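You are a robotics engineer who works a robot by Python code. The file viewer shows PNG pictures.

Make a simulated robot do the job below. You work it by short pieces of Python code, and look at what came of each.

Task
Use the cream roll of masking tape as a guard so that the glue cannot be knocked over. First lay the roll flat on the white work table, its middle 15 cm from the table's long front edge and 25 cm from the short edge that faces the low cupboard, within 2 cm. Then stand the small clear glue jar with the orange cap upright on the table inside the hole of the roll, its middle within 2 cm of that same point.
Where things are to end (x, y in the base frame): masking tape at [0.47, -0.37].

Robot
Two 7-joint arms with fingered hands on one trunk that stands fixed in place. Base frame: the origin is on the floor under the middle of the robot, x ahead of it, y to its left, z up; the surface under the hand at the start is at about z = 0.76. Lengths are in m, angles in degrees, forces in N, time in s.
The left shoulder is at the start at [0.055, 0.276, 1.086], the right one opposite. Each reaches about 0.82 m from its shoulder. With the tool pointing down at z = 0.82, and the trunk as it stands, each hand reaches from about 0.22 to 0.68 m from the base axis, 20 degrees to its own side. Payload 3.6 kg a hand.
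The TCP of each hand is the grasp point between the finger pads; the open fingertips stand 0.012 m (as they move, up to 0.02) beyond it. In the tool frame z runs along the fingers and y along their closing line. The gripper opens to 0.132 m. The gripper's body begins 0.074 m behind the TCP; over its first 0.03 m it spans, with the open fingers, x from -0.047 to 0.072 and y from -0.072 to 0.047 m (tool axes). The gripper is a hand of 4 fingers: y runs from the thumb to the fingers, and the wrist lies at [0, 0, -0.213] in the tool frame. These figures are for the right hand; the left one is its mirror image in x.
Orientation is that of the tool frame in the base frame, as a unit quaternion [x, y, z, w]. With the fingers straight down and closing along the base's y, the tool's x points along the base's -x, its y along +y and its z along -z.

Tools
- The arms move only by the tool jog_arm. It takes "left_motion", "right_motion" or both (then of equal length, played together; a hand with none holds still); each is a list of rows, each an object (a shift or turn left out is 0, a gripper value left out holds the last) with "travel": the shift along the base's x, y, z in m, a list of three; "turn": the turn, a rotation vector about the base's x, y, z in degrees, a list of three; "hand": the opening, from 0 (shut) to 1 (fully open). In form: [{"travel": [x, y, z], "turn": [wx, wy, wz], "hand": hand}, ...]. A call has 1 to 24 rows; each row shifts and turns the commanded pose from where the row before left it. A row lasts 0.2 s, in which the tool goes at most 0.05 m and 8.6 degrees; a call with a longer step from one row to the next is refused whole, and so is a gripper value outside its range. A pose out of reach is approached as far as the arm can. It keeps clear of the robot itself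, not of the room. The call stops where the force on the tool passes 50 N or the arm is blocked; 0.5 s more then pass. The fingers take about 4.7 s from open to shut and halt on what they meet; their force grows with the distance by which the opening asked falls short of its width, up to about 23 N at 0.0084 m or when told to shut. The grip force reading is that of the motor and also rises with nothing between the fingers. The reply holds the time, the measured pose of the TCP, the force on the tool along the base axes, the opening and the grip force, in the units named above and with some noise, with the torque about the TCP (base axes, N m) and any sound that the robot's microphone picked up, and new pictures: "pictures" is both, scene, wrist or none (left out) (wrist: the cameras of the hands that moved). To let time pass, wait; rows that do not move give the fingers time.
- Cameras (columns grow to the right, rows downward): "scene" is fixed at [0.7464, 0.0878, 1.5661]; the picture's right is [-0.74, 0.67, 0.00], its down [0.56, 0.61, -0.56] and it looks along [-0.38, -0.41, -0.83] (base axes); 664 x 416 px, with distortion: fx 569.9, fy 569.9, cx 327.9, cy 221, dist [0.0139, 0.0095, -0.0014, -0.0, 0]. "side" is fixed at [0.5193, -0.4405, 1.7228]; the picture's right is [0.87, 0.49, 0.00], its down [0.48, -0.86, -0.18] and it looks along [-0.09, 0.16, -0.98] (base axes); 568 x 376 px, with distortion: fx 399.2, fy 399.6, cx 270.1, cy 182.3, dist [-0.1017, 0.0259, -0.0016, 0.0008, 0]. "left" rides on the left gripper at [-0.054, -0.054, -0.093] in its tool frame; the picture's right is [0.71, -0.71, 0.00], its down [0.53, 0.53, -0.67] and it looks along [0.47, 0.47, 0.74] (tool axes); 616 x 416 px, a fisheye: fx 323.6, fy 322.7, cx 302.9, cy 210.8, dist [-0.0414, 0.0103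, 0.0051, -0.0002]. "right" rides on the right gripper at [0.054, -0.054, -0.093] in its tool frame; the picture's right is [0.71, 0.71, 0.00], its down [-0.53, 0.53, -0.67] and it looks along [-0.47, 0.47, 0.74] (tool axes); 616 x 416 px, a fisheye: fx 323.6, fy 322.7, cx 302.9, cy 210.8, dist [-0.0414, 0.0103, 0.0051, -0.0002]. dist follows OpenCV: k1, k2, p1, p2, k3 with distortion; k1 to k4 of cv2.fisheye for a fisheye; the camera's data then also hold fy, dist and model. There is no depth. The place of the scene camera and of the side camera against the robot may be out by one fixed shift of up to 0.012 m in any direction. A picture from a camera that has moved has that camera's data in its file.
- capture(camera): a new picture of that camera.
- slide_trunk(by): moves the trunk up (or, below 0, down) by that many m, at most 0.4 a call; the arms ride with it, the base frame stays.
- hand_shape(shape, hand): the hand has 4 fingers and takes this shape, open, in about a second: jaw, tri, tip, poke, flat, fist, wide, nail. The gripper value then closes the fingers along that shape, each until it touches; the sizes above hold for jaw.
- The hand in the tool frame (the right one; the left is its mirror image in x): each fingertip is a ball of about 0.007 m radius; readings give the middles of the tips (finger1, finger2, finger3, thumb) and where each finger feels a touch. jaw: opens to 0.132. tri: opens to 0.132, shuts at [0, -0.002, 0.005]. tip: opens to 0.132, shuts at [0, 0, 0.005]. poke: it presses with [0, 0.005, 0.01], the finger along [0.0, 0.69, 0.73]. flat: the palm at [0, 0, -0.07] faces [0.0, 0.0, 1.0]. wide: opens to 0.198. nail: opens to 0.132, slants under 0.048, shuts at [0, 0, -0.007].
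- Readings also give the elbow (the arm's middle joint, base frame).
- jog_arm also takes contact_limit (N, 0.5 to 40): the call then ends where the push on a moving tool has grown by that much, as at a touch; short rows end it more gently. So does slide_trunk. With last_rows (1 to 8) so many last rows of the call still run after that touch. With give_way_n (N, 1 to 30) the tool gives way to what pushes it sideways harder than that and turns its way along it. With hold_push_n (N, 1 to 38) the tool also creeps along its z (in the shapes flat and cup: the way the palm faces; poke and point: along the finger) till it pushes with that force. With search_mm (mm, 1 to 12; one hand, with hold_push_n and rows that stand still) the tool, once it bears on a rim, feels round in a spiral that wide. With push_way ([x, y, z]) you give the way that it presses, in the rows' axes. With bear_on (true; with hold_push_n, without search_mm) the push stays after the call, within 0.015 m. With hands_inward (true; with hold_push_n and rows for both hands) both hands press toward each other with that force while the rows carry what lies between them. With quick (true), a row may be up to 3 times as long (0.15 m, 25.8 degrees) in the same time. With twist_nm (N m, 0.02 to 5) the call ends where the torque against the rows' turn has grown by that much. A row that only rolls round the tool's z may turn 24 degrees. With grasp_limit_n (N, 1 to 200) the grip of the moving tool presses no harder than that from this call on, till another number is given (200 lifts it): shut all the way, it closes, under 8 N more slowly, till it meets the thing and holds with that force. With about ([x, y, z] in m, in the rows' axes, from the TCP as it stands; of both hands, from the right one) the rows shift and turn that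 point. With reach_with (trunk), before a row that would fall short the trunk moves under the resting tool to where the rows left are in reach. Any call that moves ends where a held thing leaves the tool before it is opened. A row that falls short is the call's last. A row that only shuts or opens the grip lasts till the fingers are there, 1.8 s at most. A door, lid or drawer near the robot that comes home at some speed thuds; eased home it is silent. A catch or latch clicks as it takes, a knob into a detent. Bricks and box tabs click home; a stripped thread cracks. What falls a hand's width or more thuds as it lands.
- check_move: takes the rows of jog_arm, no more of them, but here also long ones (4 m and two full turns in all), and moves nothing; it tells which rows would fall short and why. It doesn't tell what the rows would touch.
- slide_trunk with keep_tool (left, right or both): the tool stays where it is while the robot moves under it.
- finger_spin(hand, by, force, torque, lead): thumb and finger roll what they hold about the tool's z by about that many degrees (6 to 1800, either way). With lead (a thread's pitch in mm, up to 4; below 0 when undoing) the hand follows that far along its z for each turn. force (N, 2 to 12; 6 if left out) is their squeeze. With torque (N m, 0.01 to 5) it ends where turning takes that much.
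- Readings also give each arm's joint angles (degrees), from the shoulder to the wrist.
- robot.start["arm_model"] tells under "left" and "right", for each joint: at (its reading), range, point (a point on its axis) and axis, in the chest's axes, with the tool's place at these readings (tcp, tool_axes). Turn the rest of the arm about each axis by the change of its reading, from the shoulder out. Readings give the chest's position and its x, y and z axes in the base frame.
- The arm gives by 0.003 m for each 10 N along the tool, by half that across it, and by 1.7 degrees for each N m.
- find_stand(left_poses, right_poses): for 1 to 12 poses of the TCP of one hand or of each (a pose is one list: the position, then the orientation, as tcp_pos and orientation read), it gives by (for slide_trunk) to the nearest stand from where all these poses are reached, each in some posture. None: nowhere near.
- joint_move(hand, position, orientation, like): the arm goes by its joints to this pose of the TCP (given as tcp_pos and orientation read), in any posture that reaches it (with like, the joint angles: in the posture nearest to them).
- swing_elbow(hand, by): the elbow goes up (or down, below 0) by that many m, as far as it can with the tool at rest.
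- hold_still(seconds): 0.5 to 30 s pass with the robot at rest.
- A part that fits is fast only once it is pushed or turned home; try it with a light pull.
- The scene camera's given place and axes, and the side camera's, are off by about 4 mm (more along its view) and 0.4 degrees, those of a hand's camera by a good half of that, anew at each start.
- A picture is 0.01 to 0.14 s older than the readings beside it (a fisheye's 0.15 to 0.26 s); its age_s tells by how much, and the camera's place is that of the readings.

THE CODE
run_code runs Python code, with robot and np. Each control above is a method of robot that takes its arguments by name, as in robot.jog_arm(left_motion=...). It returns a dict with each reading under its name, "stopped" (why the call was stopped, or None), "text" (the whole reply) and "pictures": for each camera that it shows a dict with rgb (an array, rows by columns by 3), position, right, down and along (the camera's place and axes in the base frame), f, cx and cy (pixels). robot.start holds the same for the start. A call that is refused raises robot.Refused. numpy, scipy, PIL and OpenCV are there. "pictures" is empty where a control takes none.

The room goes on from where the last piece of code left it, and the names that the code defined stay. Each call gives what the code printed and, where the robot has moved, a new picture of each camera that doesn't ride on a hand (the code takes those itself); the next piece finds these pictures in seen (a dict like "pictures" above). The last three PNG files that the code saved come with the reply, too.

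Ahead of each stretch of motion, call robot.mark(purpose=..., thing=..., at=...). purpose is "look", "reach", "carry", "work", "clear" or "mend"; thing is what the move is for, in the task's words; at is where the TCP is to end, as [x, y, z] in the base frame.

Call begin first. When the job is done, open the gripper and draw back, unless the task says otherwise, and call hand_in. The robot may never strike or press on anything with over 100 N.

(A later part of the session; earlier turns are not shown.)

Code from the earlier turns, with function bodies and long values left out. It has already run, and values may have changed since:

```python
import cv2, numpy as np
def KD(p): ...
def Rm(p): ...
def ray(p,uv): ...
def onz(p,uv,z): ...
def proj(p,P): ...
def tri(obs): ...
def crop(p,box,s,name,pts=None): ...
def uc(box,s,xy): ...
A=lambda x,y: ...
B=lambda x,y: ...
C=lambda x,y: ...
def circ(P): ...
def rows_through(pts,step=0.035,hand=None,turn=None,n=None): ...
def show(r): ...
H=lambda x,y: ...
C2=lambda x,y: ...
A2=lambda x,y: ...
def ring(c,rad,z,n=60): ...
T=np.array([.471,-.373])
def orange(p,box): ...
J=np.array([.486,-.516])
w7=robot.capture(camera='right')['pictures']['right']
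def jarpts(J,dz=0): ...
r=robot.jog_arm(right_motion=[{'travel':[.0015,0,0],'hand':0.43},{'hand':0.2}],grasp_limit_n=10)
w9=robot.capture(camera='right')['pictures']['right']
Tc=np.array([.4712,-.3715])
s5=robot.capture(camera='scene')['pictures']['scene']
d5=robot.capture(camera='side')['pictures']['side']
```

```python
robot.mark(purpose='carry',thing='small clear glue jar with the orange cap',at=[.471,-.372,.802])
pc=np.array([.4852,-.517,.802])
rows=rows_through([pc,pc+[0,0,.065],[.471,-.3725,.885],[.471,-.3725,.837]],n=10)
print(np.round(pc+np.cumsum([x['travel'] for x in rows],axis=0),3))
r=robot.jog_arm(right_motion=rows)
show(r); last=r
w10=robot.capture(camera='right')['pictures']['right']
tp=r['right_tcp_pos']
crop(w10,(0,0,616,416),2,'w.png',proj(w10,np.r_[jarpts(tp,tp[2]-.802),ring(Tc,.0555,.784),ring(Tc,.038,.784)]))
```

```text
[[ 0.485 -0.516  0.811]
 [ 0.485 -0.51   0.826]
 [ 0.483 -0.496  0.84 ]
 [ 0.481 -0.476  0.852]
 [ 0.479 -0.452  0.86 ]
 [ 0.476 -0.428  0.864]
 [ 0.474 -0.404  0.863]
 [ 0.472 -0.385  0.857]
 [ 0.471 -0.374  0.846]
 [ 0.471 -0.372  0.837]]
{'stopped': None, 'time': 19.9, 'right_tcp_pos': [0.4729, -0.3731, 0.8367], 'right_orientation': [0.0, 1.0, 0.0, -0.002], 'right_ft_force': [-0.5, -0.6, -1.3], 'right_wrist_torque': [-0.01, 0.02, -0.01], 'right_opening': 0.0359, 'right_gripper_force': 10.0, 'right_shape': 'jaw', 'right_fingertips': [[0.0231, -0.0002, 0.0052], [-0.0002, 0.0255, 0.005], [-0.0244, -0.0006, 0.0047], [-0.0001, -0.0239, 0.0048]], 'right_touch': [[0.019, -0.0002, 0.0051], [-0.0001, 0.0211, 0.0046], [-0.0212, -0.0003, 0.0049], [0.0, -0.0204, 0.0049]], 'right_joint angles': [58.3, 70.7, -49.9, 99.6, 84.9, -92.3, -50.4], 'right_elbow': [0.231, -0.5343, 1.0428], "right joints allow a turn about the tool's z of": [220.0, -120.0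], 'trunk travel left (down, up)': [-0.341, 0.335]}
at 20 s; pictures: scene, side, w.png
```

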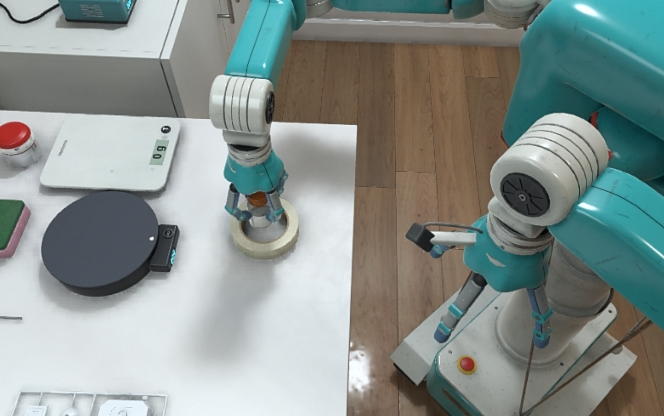

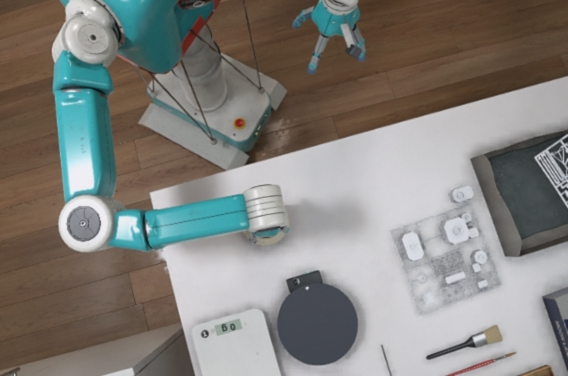

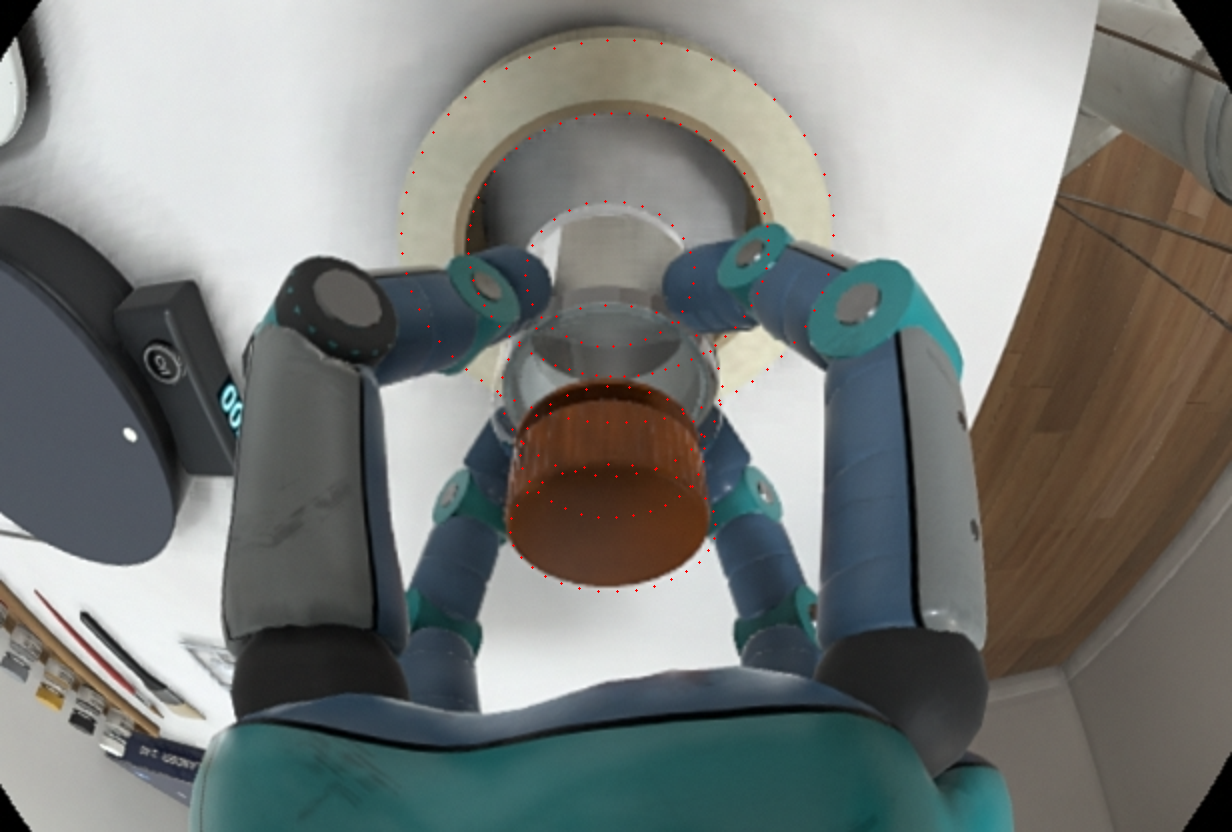

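```python
rows=[{'travel':[-.0002,.0002,-.005]} for _ in range(6)]+[{'travel':[0,0,-.0025]},{'travel':[0,0,-.002]},{'travel':[0,0,-.0015]},{'travel':[0,0,-.0015]}]
r=robot.jog_arm(right_motion=rows,contact_limit=3)
show(r); last=r
w11=robot.capture(camera='right')['pictures']['right']
tp=r['right_tcp_pos']
crop(w11,(0,0,616,416),2,'w.png',proj(w11,np.r_[jarpts(tp,0),ring(Tc,.0555,.784),ring(Tc,.038,.784)]))
s6=robot.capture(camera='scene')['pictures']['scene']
crop(s6,(205,160,325,270),8,'a.png')
```

```text
{'stopped': "stopped in row 10 (right hand): the force on the tool changed by as much as was asked; the commanded pose now lies on the row's line, as far along as the tool got", 'time': 22.7, 'right_tcp_pos': [0.4718, -0.371, 0.8019], 'right_orientation': [0.0, 1.0, 0.0, -0.001], 'right_ft_force': [-0.2, 0.2, -1.0], 'right_wrist_torque': [-0.03, -0.01, 0.0], 'right_opening': 0.0359, 'right_gripper_force': 9.6, 'right_shape': 'jaw', 'right_fingertips': [[0.0231, -0.0002, 0.0052], [-0.0002, 0.0255, 0.005], [-0.0244, -0.0006, 0.0047], [-0.0001, -0.0239, 0.0048]], 'right_touch': [[0.0188, 0.0003, 0.0056], [-0.0003, 0.0211, 0.005], [-0.0216, -0.0004, 0.0049], [-0.0007, -0.02, 0.0054]], 'right_joint angles': [55.1, 69.1, -51.2, 99.3, 81.8, -88.8, -50.3], 'right_elbow': [0.2292, -0.5326, 1.0302], "right joints allow a turn about the tool's z of": [220.0, -120.0], 'trunk travel left (down, up)': [-0.342, 0.334], 'stopped in row 10 (right hand)': "the force on the tool changed by as much as was asked; the commanded pose now lies on the row's line, as far along as the tool got"}
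at 23 s; pictures: scene, side, w.png, a.png
```

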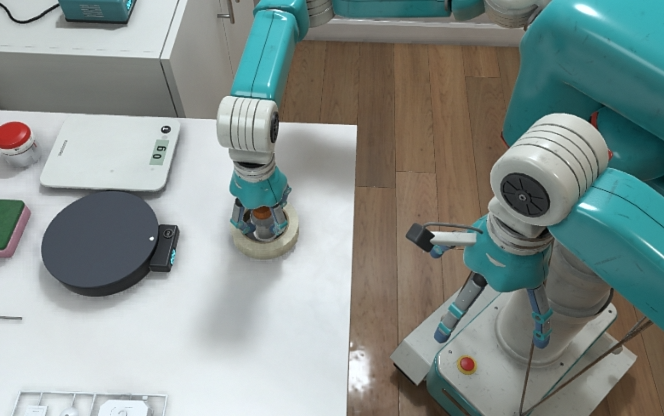

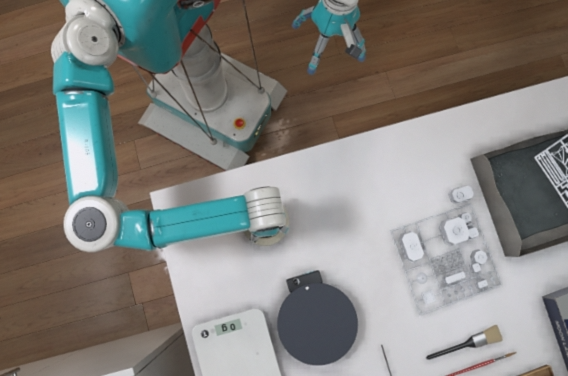

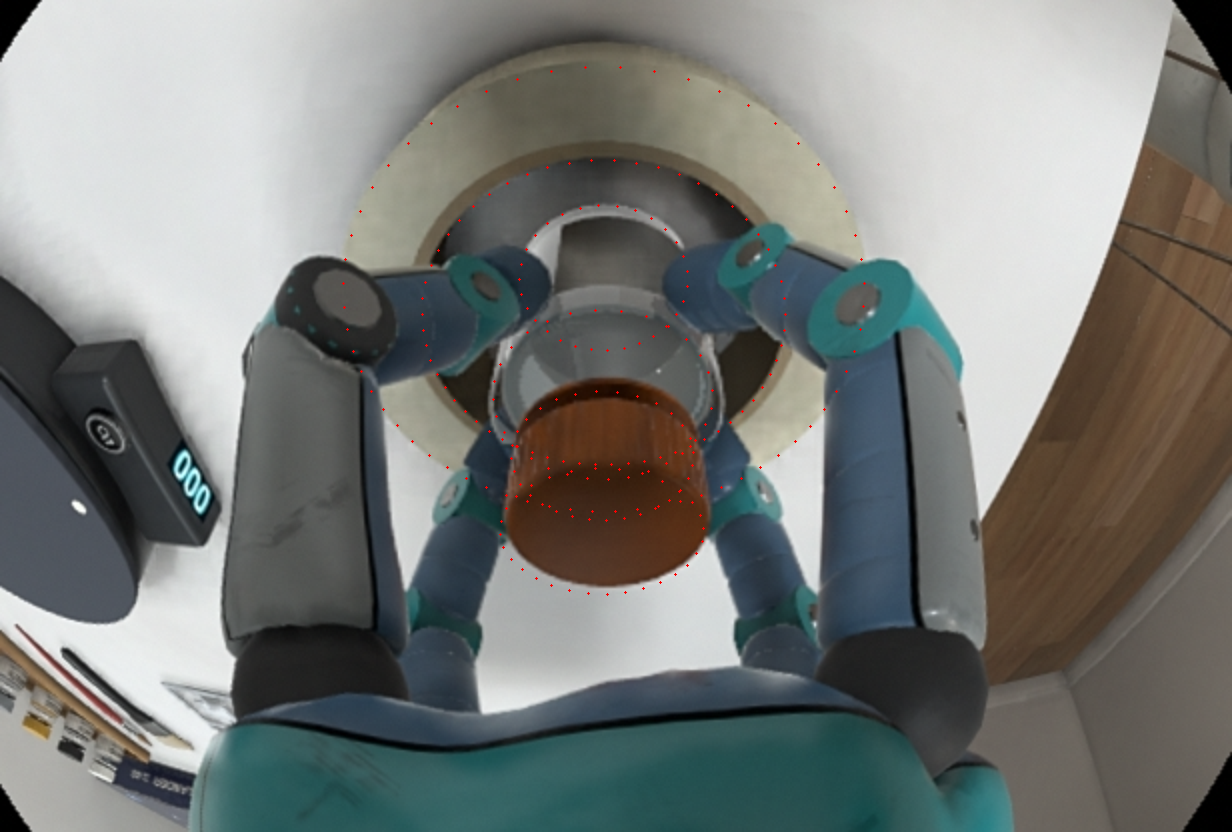

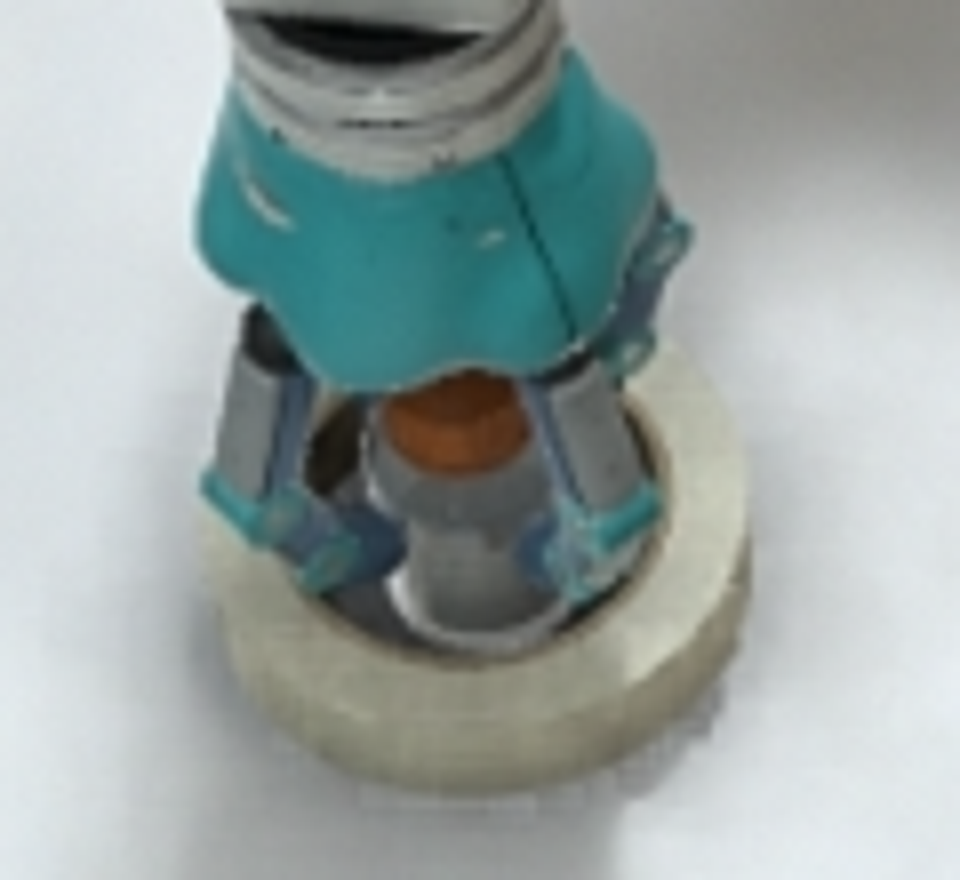

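```python
robot.mark(purpose='clear',thing='small clear glue jar with the orange cap',at=[.41,-.43,.96])
pc=np.array(last['right_tcp_pos'])
rows=[{'hand':0.5}]+[{'travel':[0,0,dz],'hand':h} for dz,h in [(.010,.54),(.020,.58),(.028,.62)]]
p1=pc+[0,0,.058]
pts=np.array([p1,p1+[-.003,-.003,.030],p1+[-.014,-.013,.057],p1+[-.031,-.030,.078],p1+[-.048,-.046,.091],p1+[-.058,-.055,.098],[.41,-.43,.96]])
rows+=[{'travel':list(map(float,d)),'hand':1.0} for d in np.diff(pts,axis=0)]
r=robot.jog_arm(right_motion=rows)
show(r); last=r
w12=robot.capture(camera='right')['pictures']['right']
s7=robot.capture(camera='scene')['pictures']['scene'];d7=robot.capture(camera='side')['pictures']['side']
M=np.r_[jarpts(Tc,0),ring(Tc,.0555,.784),ring(Tc,.038,.784)]
crop(w12,(0,0,616,416),2,'w.png',proj(w12,M))
crop(s7,(205,160,325,270),8,'a.png',proj(s7,M))
crop(d7,(140,160,310,290),6,'b.png')
```

```text
{'stopped': None, 'time': 26.3, 'right_tcp_pos': [0.4097, -0.4316, 0.9578], 'right_orientation': [-0.001, 1.0, 0.0, -0.001], 'right_ft_force': [-0.1, 0.0, 0.4], 'right_wrist_torque': [0.0, 0.04, -0.01], 'right_opening': 0.1305, 'right_gripper_force': 0.0, 'right_shape': 'jaw', 'right_fingertips': [[0.0732, 0.0, 0.0047], [-0.0003, 0.0727, 0.0058], [-0.0726, -0.0003, 0.005], [0.0, -0.0743, 0.0045]], 'right_joint angles': [59.1, 89.9, -38.6, 107.9, 100.8, -100.5, -54.9], 'right_elbow': [0.1599, -0.5711, 1.116], "right joints allow a turn about the tool's z of": [220.0, -110.0], 'trunk travel left (down, up)': [-0.342, 0.334]}
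at 26 s; pictures: scene, side, w.png, a.png, b.png
```

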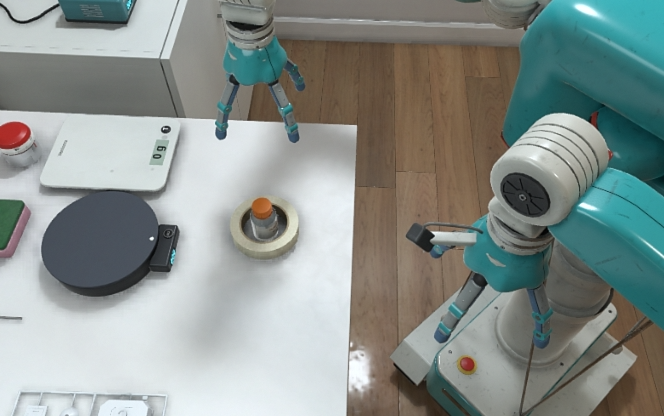

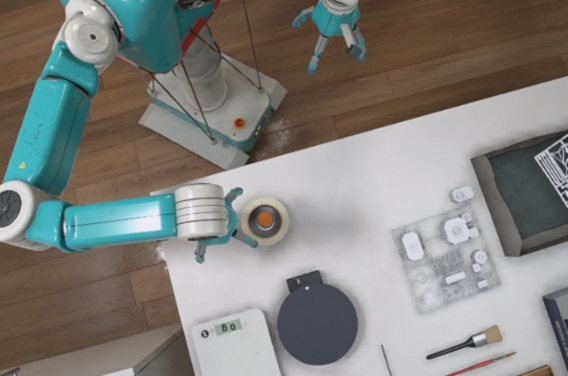

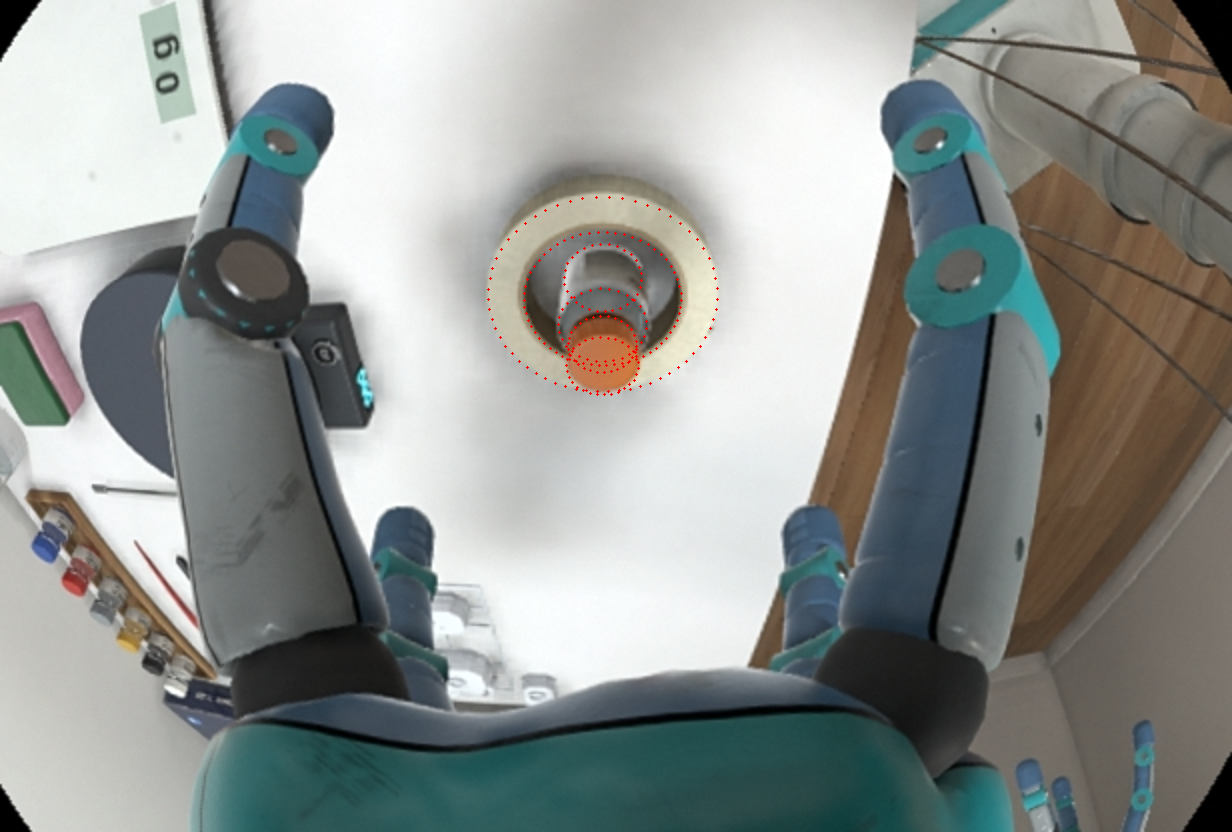

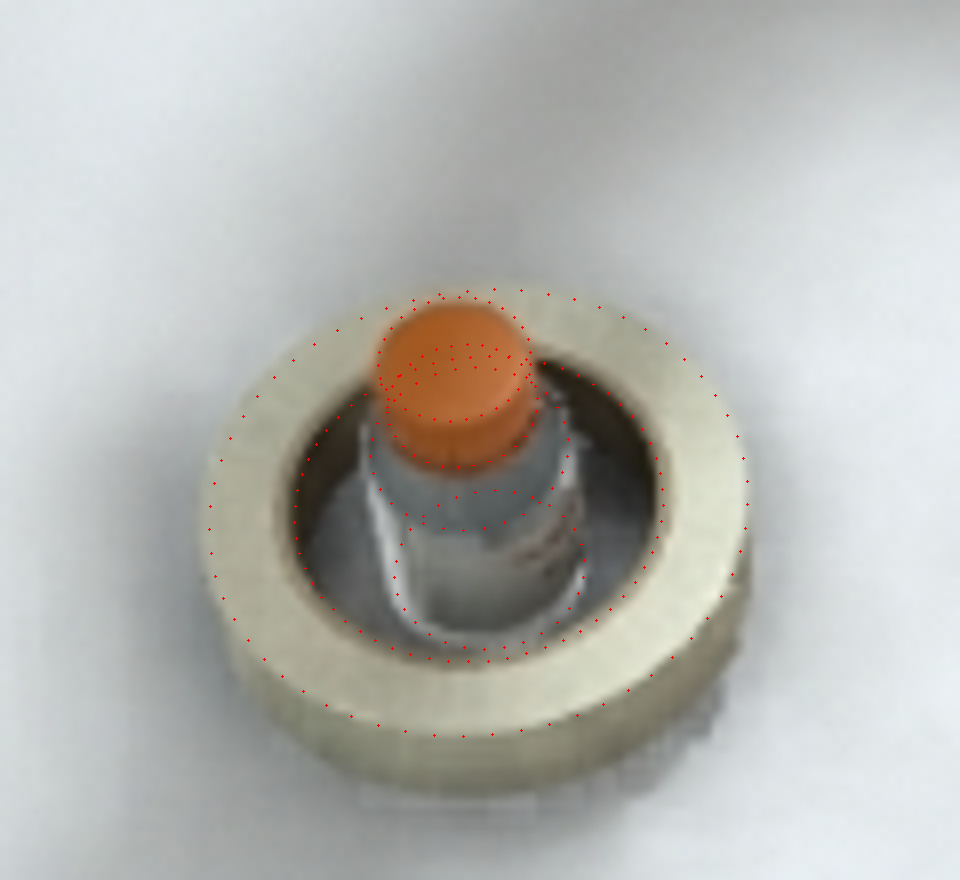

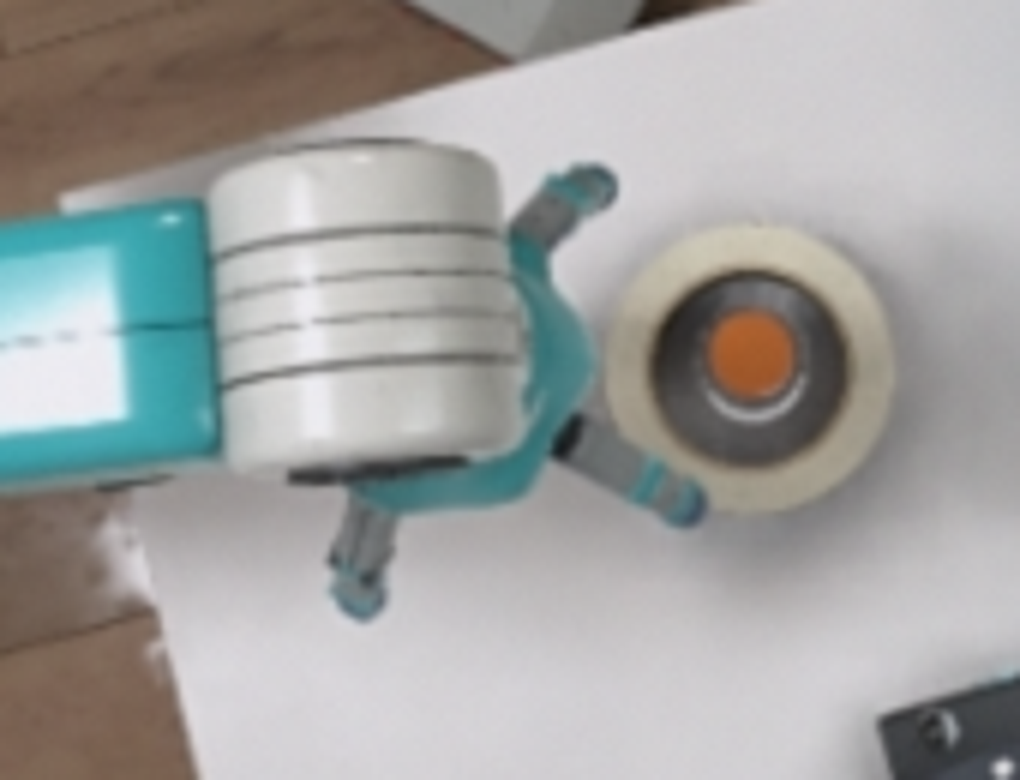

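```python
A3=lambda x,y:uc((205,160),8,(x,y)); B3=lambda x,y:uc((140,160),6,(x,y))
def dl(P,L):
    u=(L[1]-L[0])[:2];u/=np.linalg.norm(u);w=(P-L[0])[:2];return round(abs(u[0]*w[1]-u[1]*w[0]),4)
for nm,p,fe,se,tp_,cp in [('scene',s7,[A(935,76),(346.6,415)],[A(935,76),(0,109.8)],A3(476,506),A3(454,361)),('side',d7,[B3(60,195),(567,76.5)],[B3(60,195),B3(200,775)],B3(750,369),B3(752,353))]:
    F=onz(p,fe,.76);S=onz(p,se,.76)
    for n,P in [('roll',onz(p,[tp_],.784)[0]),('jar',onz(p,[cp],.836)[0])]:
        print(nm,n,np.round(P,4),'front',dl(P,F),'short',dl(P,S))
```

```text
scene roll [ 0.4718 -0.3717  0.784 ] front 0.1475 short 0.2516
scene jar [ 0.4717 -0.371   0.836 ] front 0.1469 short 0.2521
side roll [ 0.4685 -0.3761  0.784 ] front 0.148 short 0.2531
side jar [ 0.469  -0.3741  0.836 ] front 0.147 short 0.2549
at 26 s; pictures: none, as the robot has not moved
```

Request:
hand_in()

```text
Handed in.
```

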